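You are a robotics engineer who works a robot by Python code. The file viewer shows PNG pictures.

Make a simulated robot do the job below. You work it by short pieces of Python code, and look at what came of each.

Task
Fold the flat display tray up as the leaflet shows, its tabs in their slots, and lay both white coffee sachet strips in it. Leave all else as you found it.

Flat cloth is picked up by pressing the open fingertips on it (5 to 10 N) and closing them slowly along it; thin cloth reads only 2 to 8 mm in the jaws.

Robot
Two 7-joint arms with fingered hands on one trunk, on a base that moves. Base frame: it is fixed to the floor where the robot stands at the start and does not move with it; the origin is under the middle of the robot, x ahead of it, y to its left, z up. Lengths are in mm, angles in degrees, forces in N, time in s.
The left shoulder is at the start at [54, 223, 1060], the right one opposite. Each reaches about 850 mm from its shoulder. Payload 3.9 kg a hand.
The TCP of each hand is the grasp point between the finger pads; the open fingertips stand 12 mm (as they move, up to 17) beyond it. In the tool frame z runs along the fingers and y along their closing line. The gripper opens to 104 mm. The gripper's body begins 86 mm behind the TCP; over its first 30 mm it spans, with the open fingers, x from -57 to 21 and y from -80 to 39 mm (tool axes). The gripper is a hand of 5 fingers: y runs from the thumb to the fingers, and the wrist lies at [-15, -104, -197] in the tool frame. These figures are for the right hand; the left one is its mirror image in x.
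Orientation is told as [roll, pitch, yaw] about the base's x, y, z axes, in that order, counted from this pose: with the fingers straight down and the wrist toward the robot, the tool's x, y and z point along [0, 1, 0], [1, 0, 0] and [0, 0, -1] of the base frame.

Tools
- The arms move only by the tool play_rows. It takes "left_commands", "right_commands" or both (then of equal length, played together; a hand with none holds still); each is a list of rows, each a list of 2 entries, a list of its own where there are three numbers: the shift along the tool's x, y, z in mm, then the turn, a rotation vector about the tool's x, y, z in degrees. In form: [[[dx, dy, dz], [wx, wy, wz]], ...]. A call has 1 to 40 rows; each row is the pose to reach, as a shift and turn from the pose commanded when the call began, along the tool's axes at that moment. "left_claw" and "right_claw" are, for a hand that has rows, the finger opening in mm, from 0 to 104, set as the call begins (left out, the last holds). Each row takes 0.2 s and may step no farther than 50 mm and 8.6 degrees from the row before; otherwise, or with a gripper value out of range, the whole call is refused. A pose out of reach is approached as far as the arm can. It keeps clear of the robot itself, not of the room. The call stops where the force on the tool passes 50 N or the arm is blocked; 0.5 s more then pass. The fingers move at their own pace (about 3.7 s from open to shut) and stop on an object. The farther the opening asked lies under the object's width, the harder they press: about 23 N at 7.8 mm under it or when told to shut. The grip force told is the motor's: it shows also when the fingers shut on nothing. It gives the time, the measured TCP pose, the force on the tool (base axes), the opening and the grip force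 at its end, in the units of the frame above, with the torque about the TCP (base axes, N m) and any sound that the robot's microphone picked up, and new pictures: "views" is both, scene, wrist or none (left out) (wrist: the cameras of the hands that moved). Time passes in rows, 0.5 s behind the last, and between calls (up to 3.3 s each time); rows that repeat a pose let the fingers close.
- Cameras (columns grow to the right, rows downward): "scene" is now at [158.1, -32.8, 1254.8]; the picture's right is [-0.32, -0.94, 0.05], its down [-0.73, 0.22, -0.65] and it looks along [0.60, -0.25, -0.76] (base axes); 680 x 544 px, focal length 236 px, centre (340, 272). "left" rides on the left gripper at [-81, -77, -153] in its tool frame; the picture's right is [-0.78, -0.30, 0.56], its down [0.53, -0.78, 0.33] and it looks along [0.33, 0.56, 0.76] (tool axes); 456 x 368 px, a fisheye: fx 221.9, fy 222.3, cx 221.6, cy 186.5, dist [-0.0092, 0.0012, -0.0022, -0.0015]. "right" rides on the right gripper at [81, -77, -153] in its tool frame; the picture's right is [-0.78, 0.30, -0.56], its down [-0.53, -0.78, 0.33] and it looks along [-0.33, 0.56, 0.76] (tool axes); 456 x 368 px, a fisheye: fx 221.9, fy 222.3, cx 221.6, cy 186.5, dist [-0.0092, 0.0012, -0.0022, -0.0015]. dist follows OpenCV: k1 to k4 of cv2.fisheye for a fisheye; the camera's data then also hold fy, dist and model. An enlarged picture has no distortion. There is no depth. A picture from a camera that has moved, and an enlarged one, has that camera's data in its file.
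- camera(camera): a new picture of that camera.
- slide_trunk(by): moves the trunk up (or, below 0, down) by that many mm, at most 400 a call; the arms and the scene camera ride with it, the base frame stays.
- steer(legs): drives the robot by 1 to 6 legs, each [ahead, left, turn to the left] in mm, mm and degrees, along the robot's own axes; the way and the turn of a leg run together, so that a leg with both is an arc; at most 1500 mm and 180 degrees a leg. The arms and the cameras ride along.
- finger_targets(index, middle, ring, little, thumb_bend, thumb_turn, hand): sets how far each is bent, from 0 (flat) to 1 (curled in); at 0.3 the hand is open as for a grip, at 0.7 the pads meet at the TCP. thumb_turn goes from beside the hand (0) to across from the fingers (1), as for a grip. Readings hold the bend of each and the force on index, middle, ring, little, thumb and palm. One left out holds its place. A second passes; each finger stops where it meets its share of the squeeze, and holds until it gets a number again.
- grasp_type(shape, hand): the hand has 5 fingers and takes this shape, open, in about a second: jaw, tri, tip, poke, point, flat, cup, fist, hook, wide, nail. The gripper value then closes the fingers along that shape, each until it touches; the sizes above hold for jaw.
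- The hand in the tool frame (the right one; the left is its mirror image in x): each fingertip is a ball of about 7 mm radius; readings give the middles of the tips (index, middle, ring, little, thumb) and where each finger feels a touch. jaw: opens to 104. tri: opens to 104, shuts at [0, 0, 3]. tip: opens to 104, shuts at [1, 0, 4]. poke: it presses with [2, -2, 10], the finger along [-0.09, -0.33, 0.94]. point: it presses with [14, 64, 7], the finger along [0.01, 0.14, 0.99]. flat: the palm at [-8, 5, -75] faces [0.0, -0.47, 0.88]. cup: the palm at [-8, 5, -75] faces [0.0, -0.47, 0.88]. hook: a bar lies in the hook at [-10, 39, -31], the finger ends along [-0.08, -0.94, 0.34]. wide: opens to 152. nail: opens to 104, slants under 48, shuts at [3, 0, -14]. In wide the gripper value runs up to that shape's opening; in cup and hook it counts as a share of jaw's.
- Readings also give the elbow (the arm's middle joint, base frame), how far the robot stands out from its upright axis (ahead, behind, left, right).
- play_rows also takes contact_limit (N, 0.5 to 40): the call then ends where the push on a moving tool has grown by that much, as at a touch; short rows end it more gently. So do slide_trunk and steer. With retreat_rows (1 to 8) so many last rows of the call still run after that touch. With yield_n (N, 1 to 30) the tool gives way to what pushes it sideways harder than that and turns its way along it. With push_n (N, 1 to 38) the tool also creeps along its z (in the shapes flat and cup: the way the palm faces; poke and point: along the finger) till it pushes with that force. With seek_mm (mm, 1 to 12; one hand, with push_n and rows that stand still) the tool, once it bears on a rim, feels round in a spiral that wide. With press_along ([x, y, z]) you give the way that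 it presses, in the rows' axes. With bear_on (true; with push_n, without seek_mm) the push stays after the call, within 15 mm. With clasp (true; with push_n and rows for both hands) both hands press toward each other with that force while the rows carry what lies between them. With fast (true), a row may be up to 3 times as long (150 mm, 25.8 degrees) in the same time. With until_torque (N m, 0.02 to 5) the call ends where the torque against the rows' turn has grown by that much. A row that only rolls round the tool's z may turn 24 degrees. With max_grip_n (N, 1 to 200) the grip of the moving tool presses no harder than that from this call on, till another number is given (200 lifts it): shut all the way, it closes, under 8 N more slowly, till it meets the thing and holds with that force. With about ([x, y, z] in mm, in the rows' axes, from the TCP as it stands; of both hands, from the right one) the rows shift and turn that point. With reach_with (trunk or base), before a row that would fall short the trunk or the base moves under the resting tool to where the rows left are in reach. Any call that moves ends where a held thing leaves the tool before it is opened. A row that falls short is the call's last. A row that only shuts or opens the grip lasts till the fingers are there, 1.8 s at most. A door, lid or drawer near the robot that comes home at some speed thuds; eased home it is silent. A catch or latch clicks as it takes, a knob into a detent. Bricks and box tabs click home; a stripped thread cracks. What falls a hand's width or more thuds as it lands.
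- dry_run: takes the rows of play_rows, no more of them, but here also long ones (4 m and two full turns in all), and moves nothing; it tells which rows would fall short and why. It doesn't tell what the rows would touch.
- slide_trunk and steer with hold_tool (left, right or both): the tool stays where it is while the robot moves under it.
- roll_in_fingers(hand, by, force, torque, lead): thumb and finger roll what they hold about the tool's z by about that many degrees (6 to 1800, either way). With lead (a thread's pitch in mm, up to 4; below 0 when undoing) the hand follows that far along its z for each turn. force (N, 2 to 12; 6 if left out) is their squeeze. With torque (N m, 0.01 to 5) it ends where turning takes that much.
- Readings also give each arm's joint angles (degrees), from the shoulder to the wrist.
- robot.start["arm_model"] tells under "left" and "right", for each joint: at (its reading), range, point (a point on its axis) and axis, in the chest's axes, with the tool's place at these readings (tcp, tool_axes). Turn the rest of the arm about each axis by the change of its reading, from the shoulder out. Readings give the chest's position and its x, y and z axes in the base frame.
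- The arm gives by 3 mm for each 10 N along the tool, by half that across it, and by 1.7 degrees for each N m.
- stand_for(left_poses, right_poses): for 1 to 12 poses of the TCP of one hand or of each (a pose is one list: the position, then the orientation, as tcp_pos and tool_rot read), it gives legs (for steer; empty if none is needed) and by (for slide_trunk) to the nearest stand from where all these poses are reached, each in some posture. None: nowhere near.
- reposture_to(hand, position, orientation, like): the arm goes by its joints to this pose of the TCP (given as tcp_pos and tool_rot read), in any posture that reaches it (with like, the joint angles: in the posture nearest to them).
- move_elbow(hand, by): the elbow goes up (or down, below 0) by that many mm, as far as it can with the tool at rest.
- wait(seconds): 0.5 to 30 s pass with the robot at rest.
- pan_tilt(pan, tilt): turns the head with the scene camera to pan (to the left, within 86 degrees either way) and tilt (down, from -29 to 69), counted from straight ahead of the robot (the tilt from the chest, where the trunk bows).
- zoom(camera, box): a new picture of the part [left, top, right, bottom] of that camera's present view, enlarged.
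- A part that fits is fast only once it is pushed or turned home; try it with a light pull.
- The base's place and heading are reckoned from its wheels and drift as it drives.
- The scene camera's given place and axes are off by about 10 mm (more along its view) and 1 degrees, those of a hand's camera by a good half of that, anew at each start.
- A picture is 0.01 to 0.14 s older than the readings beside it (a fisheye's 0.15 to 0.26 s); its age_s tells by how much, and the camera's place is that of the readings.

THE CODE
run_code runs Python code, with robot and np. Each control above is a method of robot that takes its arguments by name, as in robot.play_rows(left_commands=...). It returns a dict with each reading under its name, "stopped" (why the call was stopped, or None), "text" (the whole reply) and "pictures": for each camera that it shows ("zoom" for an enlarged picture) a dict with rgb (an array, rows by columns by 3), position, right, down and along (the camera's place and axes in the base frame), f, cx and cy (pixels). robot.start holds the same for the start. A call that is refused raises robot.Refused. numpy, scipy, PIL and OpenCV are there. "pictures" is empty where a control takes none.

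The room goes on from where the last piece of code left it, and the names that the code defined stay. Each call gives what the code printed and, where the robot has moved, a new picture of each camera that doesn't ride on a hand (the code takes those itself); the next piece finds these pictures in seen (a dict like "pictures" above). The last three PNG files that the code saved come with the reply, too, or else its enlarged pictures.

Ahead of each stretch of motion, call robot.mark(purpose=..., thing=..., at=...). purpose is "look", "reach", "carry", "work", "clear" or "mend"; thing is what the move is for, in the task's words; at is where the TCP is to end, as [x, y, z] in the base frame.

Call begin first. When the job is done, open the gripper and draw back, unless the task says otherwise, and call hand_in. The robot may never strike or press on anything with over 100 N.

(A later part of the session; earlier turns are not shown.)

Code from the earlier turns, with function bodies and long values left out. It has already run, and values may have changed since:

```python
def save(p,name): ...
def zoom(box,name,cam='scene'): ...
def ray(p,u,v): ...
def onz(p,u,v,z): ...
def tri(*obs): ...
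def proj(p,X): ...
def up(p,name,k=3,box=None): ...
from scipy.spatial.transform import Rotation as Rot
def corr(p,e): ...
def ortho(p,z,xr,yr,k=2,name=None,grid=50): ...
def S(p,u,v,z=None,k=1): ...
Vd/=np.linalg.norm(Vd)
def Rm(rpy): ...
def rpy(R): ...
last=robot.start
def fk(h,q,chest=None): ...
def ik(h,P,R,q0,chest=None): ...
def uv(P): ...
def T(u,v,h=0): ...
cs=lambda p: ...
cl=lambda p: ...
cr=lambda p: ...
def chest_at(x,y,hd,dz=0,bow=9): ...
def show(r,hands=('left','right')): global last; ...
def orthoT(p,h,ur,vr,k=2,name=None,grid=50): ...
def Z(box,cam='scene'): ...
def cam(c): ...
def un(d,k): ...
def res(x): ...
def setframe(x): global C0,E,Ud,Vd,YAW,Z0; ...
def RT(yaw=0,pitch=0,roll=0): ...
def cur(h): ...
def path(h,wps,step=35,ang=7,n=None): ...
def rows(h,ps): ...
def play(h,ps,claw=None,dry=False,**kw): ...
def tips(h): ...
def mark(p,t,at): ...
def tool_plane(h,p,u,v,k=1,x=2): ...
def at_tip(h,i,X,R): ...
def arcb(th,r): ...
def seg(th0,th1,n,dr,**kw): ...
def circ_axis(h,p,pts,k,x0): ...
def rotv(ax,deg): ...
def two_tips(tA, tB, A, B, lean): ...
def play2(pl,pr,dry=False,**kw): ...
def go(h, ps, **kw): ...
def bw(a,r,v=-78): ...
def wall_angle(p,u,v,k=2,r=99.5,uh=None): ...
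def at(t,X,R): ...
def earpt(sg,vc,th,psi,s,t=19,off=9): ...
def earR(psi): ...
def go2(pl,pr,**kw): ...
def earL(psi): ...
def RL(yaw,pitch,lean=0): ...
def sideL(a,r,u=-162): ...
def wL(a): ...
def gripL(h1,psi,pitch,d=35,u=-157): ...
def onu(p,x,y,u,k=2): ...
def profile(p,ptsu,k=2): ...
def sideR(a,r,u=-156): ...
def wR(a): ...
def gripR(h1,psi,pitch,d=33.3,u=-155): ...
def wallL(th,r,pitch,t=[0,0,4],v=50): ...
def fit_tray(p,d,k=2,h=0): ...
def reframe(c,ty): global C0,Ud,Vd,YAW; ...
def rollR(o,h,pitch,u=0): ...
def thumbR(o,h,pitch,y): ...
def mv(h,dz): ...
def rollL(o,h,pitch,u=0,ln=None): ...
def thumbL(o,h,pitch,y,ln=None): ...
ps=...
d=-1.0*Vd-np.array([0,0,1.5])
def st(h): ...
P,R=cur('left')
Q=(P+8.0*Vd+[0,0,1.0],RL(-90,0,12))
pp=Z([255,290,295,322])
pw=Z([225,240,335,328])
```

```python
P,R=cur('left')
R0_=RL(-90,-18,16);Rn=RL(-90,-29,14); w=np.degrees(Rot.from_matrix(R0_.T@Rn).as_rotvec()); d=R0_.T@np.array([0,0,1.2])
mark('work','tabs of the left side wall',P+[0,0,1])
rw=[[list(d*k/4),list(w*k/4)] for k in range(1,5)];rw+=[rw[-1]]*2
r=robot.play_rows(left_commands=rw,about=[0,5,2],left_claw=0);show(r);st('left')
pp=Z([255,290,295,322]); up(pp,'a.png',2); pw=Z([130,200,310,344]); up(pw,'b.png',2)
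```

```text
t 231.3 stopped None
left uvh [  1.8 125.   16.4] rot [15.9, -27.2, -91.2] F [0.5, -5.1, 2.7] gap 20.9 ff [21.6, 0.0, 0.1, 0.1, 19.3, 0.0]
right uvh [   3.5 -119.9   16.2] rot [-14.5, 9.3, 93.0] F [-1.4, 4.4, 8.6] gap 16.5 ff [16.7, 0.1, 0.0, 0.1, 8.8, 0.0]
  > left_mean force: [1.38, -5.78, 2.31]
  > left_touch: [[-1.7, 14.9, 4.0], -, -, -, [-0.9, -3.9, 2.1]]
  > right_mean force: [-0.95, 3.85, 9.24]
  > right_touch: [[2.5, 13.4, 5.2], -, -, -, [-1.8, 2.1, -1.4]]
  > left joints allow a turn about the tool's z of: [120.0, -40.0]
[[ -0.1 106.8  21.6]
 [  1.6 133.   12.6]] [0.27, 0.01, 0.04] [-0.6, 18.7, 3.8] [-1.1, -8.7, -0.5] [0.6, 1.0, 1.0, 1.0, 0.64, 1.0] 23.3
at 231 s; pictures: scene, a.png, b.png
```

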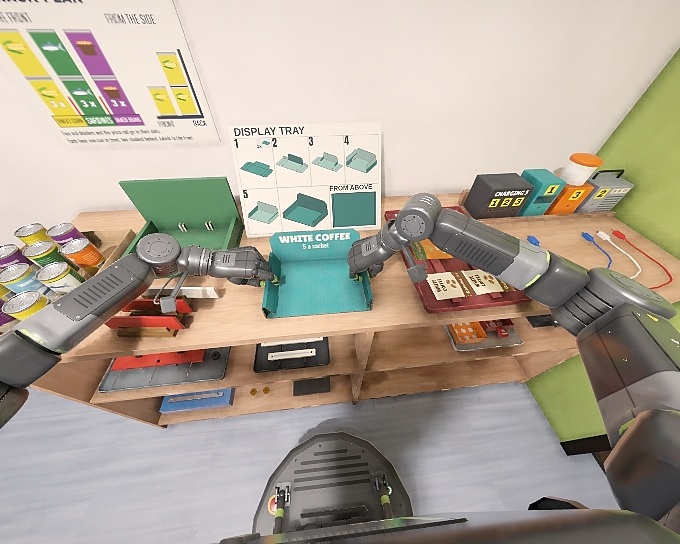

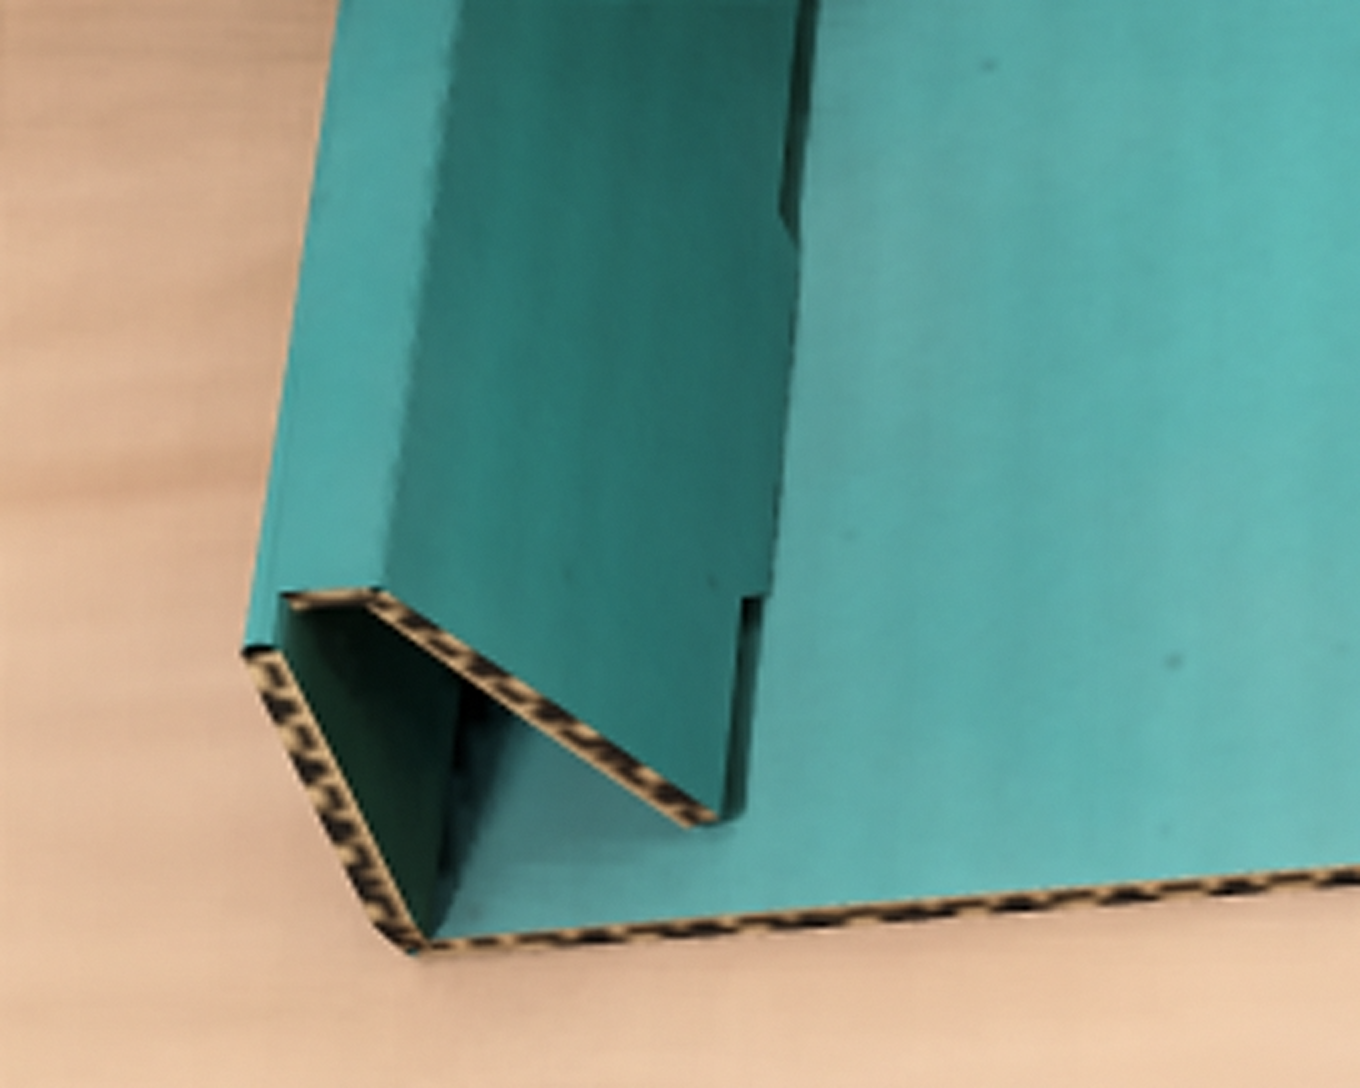

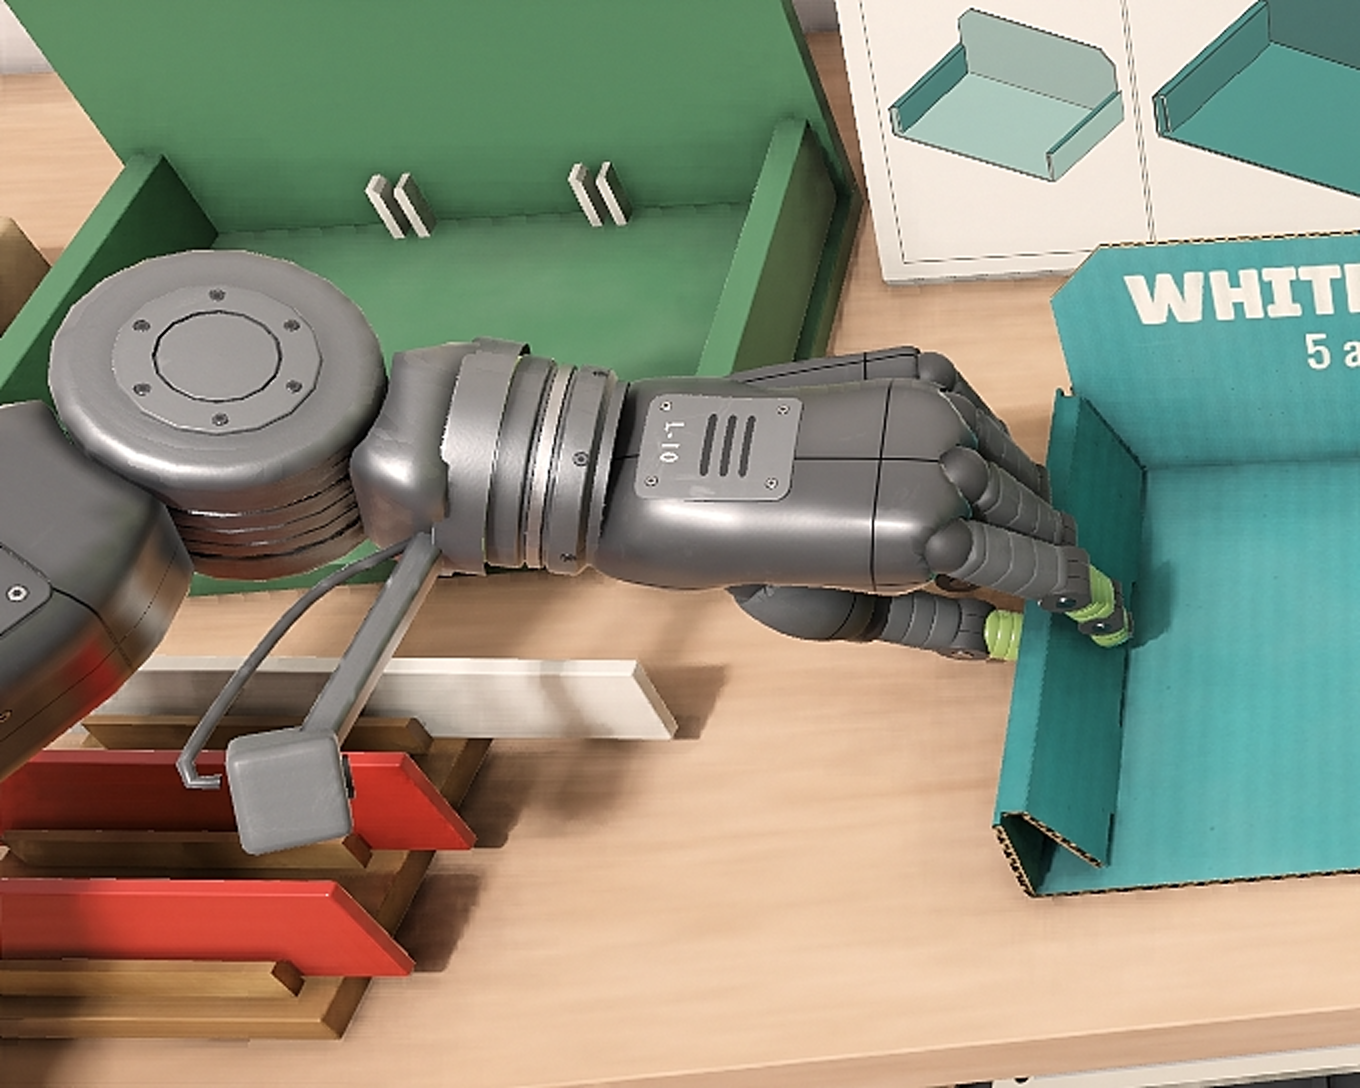

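```python
profile(cs(pp),[(432,937,-89.7),(280,650,-91.3),(243,654,-91.3),(284,592,-86.5),(385,588,-86.5),(720,818,-83.7),(690,827,-83.7)])
ti=np.array([0,18.7,3.8])
wp=[at(ti,T(1,100.5,17),RL(-90,-6,13)),at(ti,T(1,96.8,10.2),RL(-90,22,12))]
ps=path('left',wp,ang=6.5)
mark('mend','tabs of the left side wall',ps[-1][0])
go('left',ps,claw=24);st('left')
pp=Z([255,290,295,322]); up(pp,'a.png',2); pw=Z([225,240,335,328]); up(pw,'b.png',2)
```

```text
[[-89.7 125.1   2.1]
 [-91.3 126.4  42.5]
 [-91.3 128.9  42.3]
 [-86.5 126.8  42.3]
 [-86.5 120.1  41.9]
 [-83.7 104.7   5.7]
 [-83.7 107.    4.8]]
len [40.4  2.5  2.1  6.7 39.4  2.5] dir [  88.2   -4.1 -178.5 -177.1 -113.1  -21.8]
t 234.2 stopped None
left uvh [ -2.5 115.7  20.4] rot [12.9, 20.8, -79.3] F [1.0, 0.0, 3.5] gap 24.5 ff [6.8, 0.0, 0.0, 0.0, 3.3, 0.1]
right uvh [   3.9 -120.5   16.2] rot [-14.5, 9.4, 92.9] F [-0.8, 3.7, 9.3] gap 16.3 ff [16.3, 0.0, 0.0, 0.0, 9.3, 0.0]
  > left_touch: [[-0.4, 17.0, 7.5], -, -, -, [0.1, -14.3, -3.9]]
  > right_touch: [[2.1, 11.4, 5.9], -, -, -, [-1.1, 0.8, -1.6]]
  > left joints allow a turn about the tool's z of: [150.0, -180.0]
[[ -0.6  99.4   9.8]
 [ -3.8 133.6  23.9]] [-0.12, -0.04, 0.01] [-0.4, 19.1, 4.1] [-0.6, -18.0, 3.1] [0.6, 0.99, 1.0, 1.0, 0.62, 1.0] 2.1
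at 234 s; pictures: scene, a.png, b.png
```

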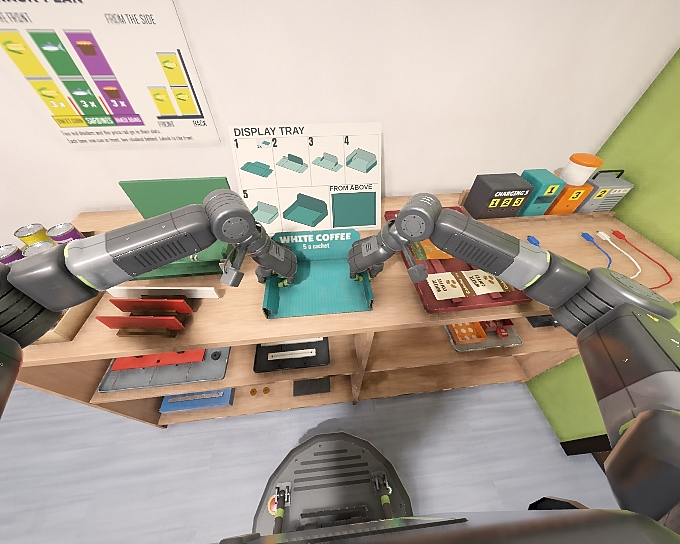

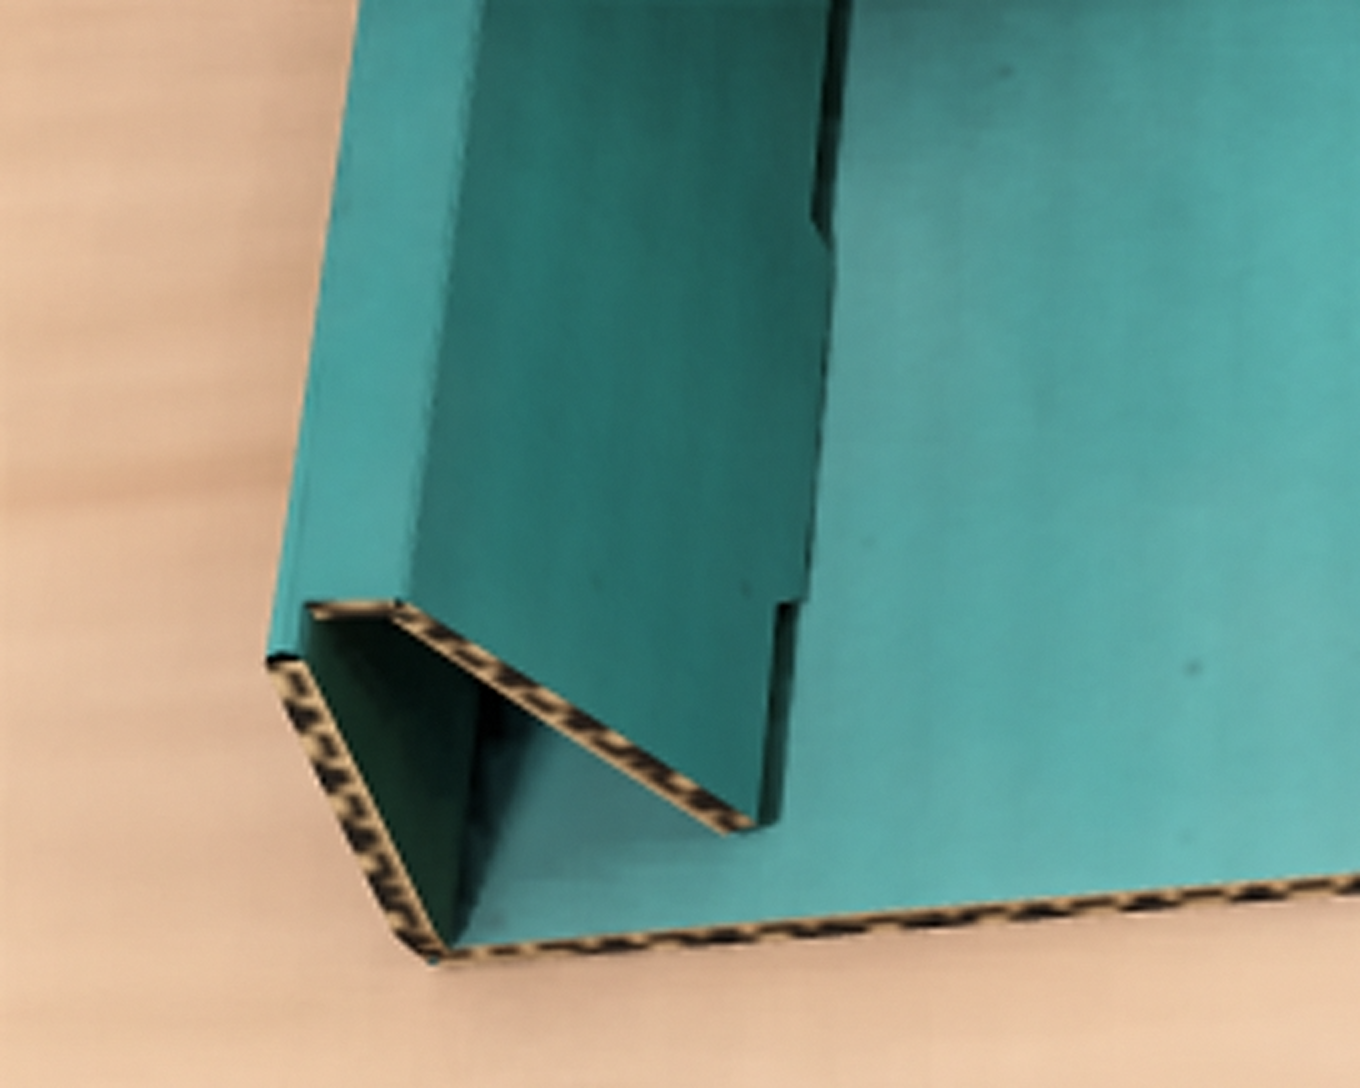

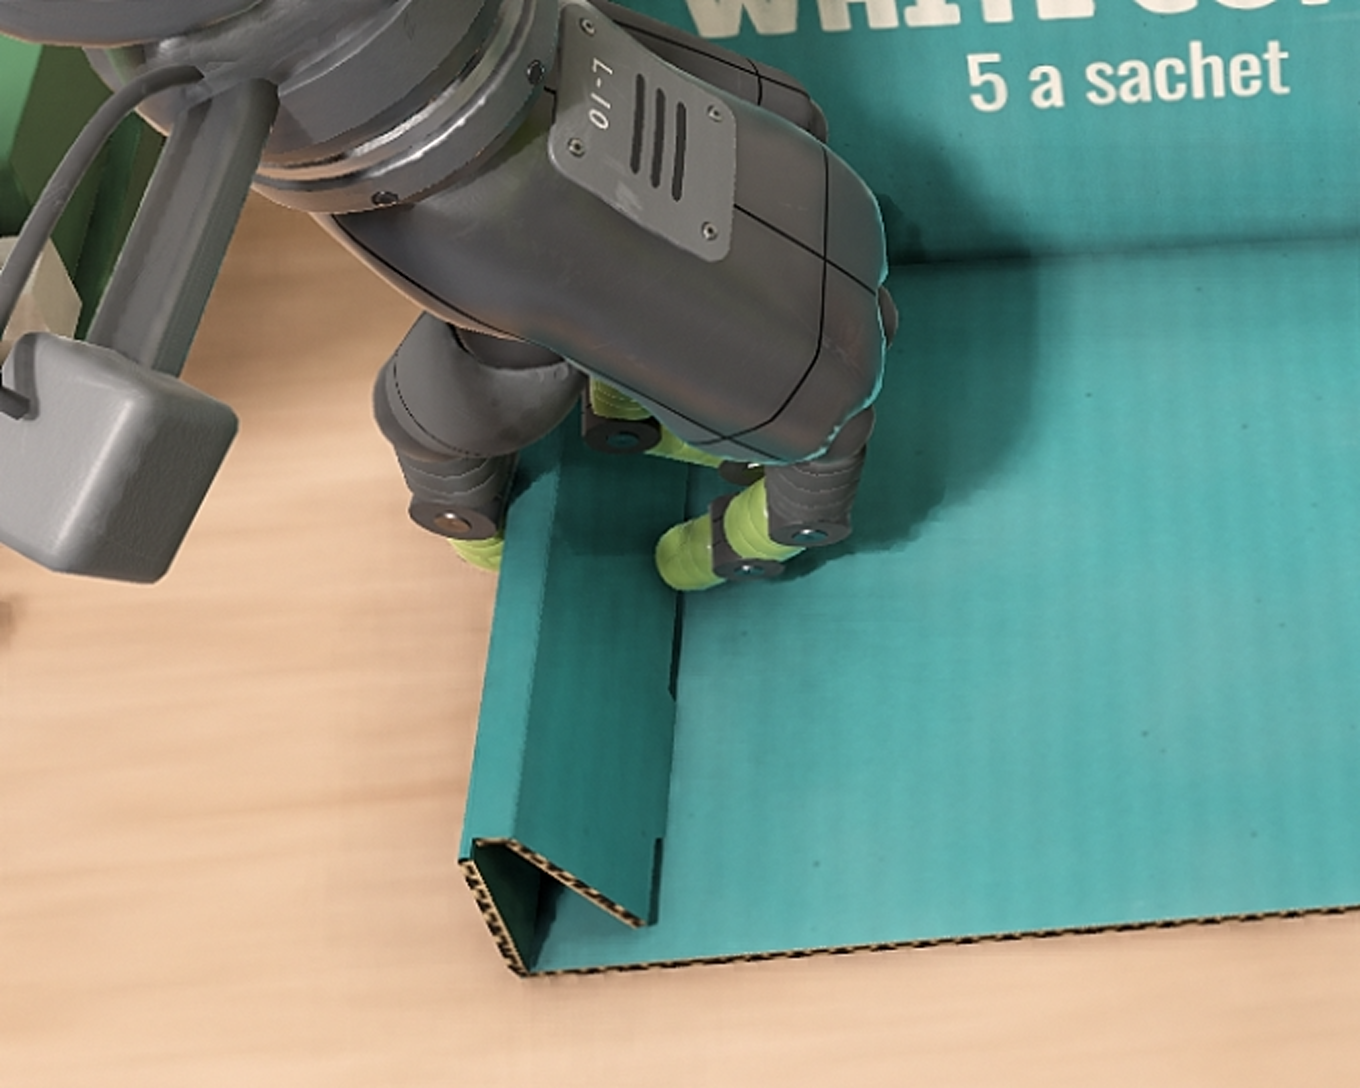

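```python
P,R=cur('left')
mark('work','tabs of the left side wall',P+5*Vd)
r=robot.play_rows(left_commands=[[[0,0,0],[0,0,0]]],left_claw=0);show(r);st('left')
R0_=RL(-90,22,12);Rn=RL(-90,-6,14); w=np.degrees(Rot.from_matrix(R0_.T@Rn).as_rotvec()); d=R0_.T@(np.array([0,0,2.0])+4*Vd)
rw=[[list(d*k/8),list(w*k/8)] for k in range(1,9)];rw+=[rw[-1]]*2
r=robot.play_rows(left_commands=rw,about=[0,1,3]);show(r);st('left')
pp=Z([255,290,295,322]); up(pp,'a.png',2); pw=Z([225,240,335,328]); up(pw,'b.png',2)
```

```text
t 235.2 stopped None
left uvh [ -2.2 117.8  19. ] rot [12.9, 21.0, -78.9] F [-0.9, 6.0, 3.7] gap 21.0 ff [5.8, 0.0, 0.0, 0.0, 14.1, 0.0]
right uvh [   4.4 -122.2   14.7] rot [-14.5, 9.6, 92.9] F [-0.2, -2.3, 10.3] gap 16.1 ff [11.7, 0.1, 0.1, 0.0, 12.6, 0.1]
  > left_mean force: [0.55, 1.32, 2.13]
  > left_touch: [[-3.0, 7.3, 4.2], -, -, -, [-1.4, -7.4, -0.5]]
  > right_mean force: [-0.63, 1.7, 9.22]
  > right_touch: [[1.4, 11.2, 5.4], -, -, -, [-1.1, -1.7, -0.5]]
  > left joints allow a turn about the tool's z of: [150.0, -180.0]
[[ -3.2 108.5  12.8]
 [ -4.3 128.7  21.7]] [0.01, 0.01, 0.02] [-2.3, 10.8, 2.1] [-1.4, -11.2, 1.2] [0.69, 1.0, 1.0, 1.0, 0.63, 1.0] 22.9
t 237.4 stopped None
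left uvh [ -2.6 121.5  21.1] rot [13.9, -6.0, -85.2] F [-0.4, 2.7, -1.0] gap 15.0 ff [16.1, 0.1, 0.1, 0.0, 19.4, 0.1]
right uvh [   4.6 -123.    15.7] rot [-14.5, 9.7, 92.9] F [-0.5, -1.8, 9.2] gap 14.8 ff [14.5, 0.0, 0.0, 0.0, 12.3, 0.0]
  > left_mean force: [0.63, 2.93, -0.24]
  > left_touch: [[-4.2, 8.4, 2.7], -, -, -, [-2.4, -1.1, -0.3]]
  > right_mean force: [-1.06, -3.1, 10.22]
  > right_touch: [[2.1, 10.8, 5.2], -, -, -, [-0.7, -1.3, 0.0]]
  > left joints allow a turn about the tool's z of: [150.0, -190.0]
[[ -6.  109.7  17.9]
 [ -4.4 126.2  20.4]] [0.01, 0.01, 0.06] [-4.1, 11.5, 3.6] [-1.9, -4.7, -0.2] [0.67, 1.0, 1.0, 1.0, 0.66, 1.0] 23.0
at 237 s; pictures: scene, a.png, b.png
```

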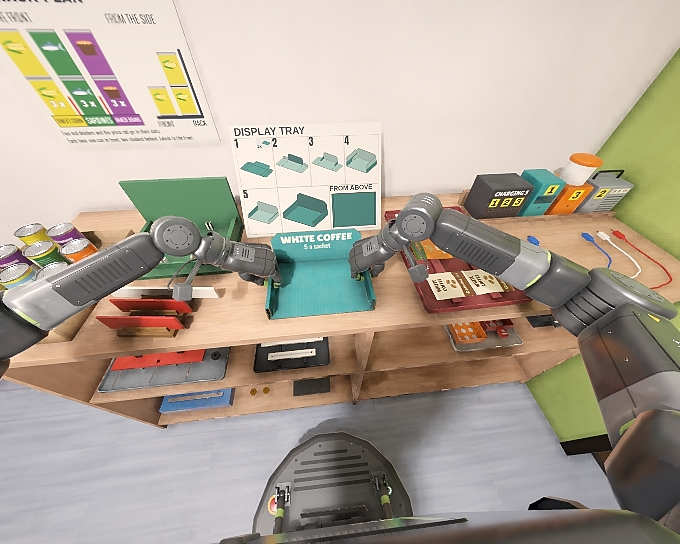

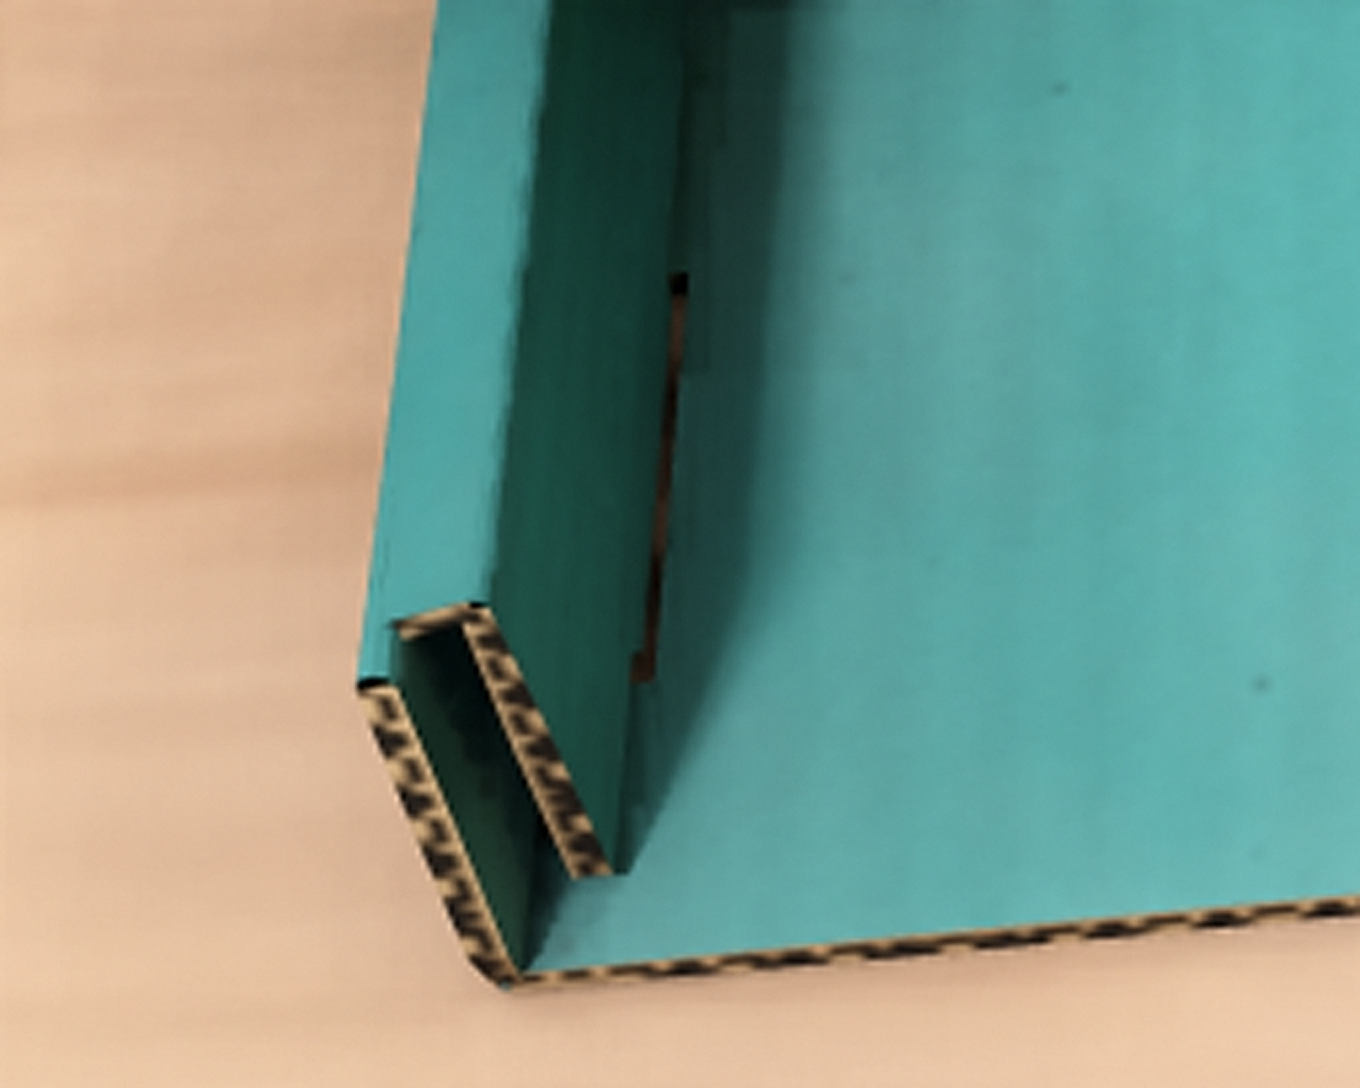

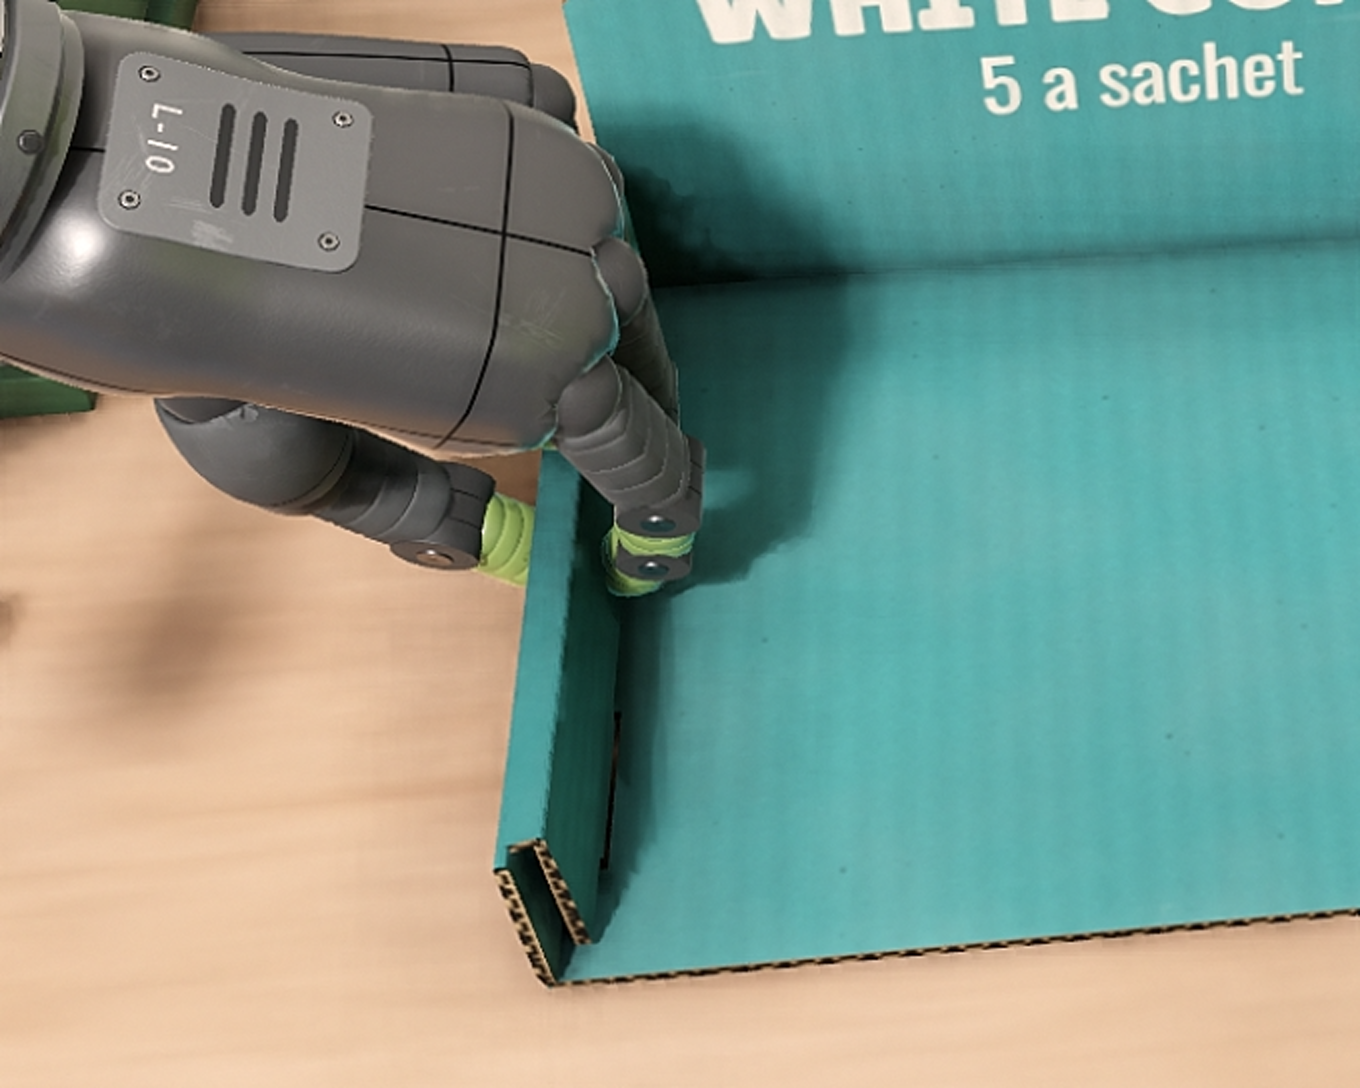

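```python
P,R=cur('left')
R0_=RL(-90,-6,14);Rn=RL(-90,16,14); w=np.degrees(Rot.from_matrix(R0_.T@Rn).as_rotvec()); d=R0_.T@(np.array([0,0,-7.5])+1*Vd)
mark('work','tabs of the left side wall',P+[0,0,-4])
rw=[[list(d*k/5),list(w*k/5)] for k in range(1,6)];rw+=[rw[-1]]
r=robot.play_rows(left_commands=rw,about=[-2,3.4,1.5],max_grip_n=13);show(r);st('left')
pp=Z([255,290,295,322]); up(pp,'a.png',2); pw=Z([240,210,400,338]); up(pw,'b.png',2)
```

```text
t 239.0 stopped None
left uvh [ -4.5 119.4  19.3] rot [14.5, 14.8, -80.1] F [-0.7, 0.3, 8.6] gap 17.1 ff [9.8, 0.0, 0.0, 0.1, 9.8, 0.0]
right uvh [   4.5 -123.    15.8] rot [-14.6, 9.6, 92.9] F [0.1, -1.2, 9.8] gap 14.7 ff [14.8, 0.0, 0.0, 0.0, 11.1, 0.0]
  > left_touch: [[-1.8, 7.7, 3.2], -, -, -, [-1.1, -4.2, -1.2]]
  > right_touch: [[0.2, 10.6, 5.4], -, -, -, [-2.0, 0.2, -0.3]]
  > left joints allow a turn about the tool's z of: [160.0, -110.0]
[[ -5.6 109.7  13.9]
 [ -5.5 128.5  20.7]] [0.0, -0.02, -0.04] [-2.4, 10.7, 2.3] [-0.7, -9.2, 0.9] [0.69, 1.0, 1.0, 1.0, 0.65, 1.0] 12.6
at 239 s; pictures: scene, a.png, b.png
```

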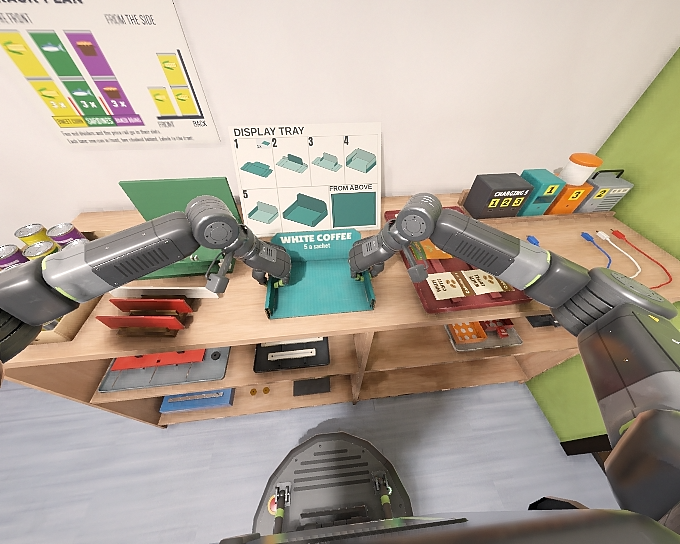

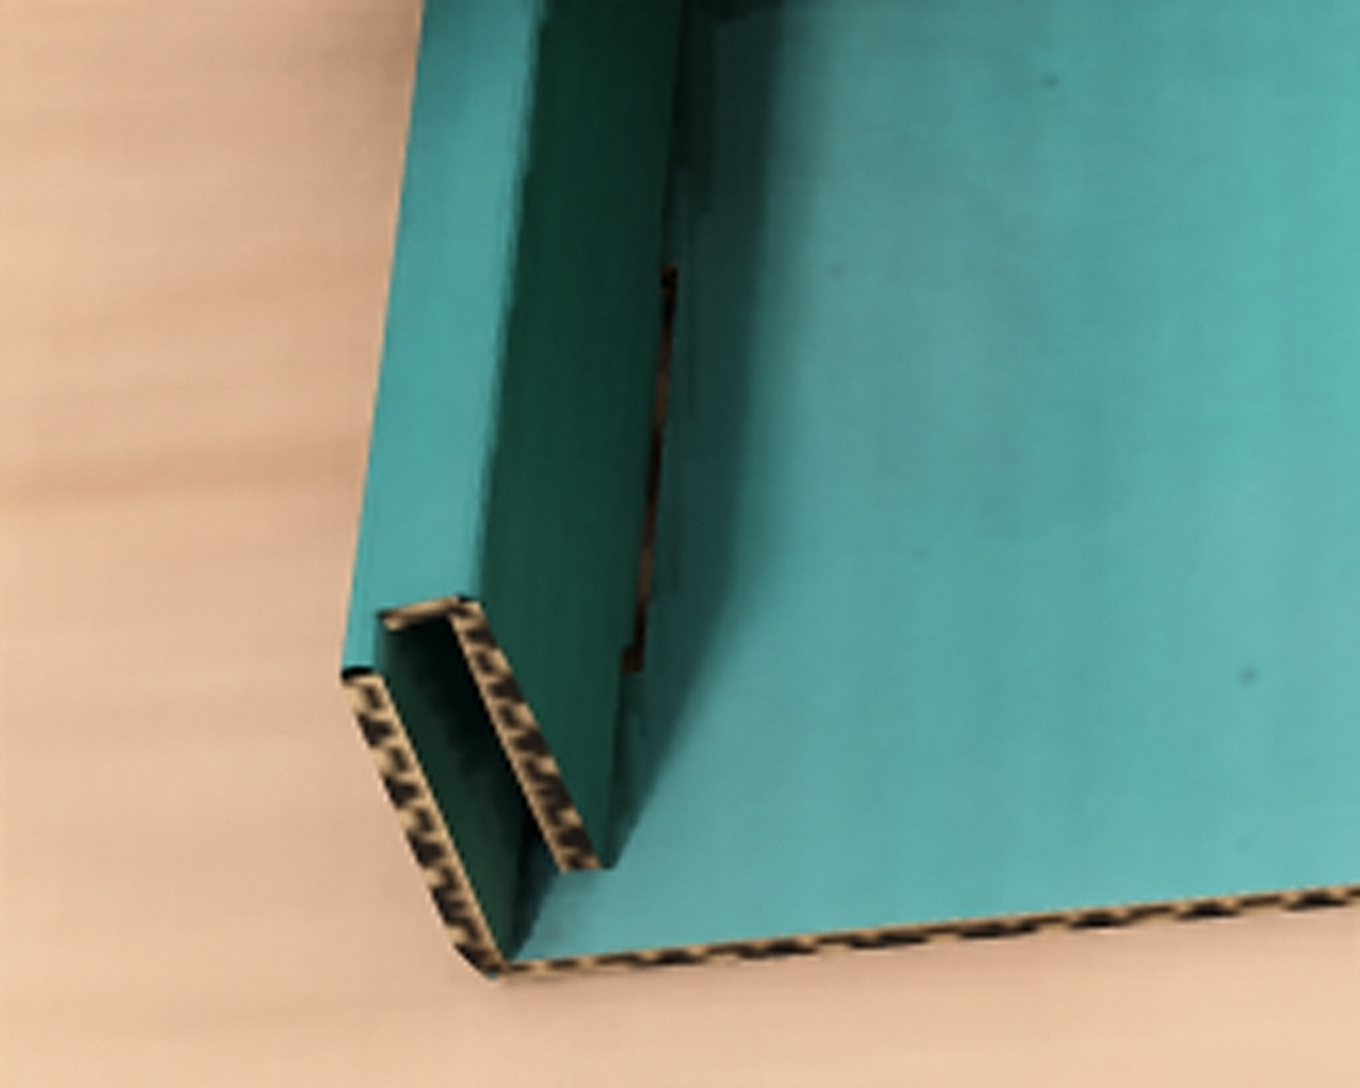

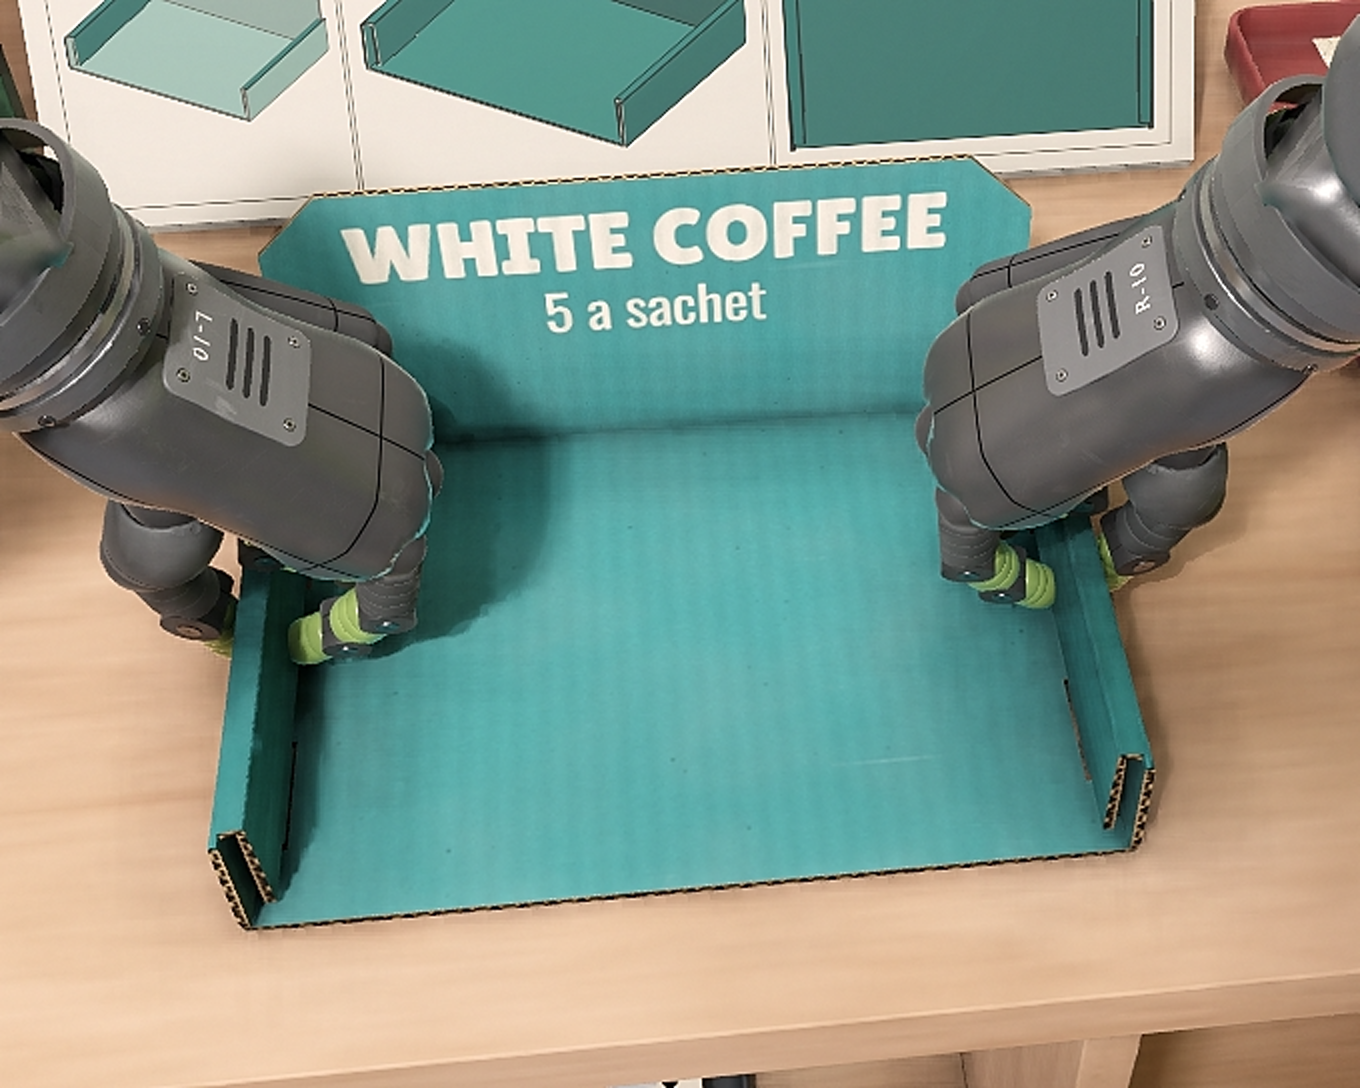

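```python
P,R=cur('left')
R0_=RL(-90,16,14);Rn=RL(-90,24,14); w=np.degrees(Rot.from_matrix(R0_.T@Rn).as_rotvec()); d=R0_.T@(np.array([0,0,-4.5])+1*Vd)
mark('work','tabs of the left side wall',P+[0,0,-2])
rw=[[list(d*k/3),list(w*k/3)] for k in range(1,4)];rw+=[rw[-1]]
r=robot.play_rows(left_commands=rw,about=[-1,-4,0]);show(r);st('left')
pp=Z([255,290,295,322]); up(pp,'a.png',2); pw=Z([240,210,400,338]); up(pw,'b.png',2)
```

```text
t 239.9 stopped None
left uvh [ -3.7 117.6  17. ] rot [15.2, 22.3, -78.1] F [-0.4, -3.6, 12.5] gap 16.8 ff [13.9, 0.0, 0.1, 0.0, 11.6, 0.0]
right uvh [   4.4 -123.2   15.8] rot [-14.6, 9.5, 92.9] F [1.3, 1.0, 8.6] gap 15.0 ff [15.2, 0.1, 0.0, 0.0, 10.1, 0.0]
  > left_touch: [[-0.9, 6.9, 2.6], -, -, -, [-1.3, -5.1, -0.9]]
  > right_touch: [[0.9, 11.1, 5.4], -, -, -, [-0.8, -0.4, 0.6]]
  > left joints allow a turn about the tool's z of: [160.0, -100.0]
  > heard: click, click
[[ -3.9 108.5  10.5]
 [ -6.2 127.1  19.6]] [-0.16, 0.02, -0.05] [-1.8, 10.8, 2.2] [-1.9, -10.0, 0.9] [0.69, 1.0, 1.0, 1.0, 0.65, 1.0] 12.7
at 240 s; pictures: scene, a.png, b.png
```

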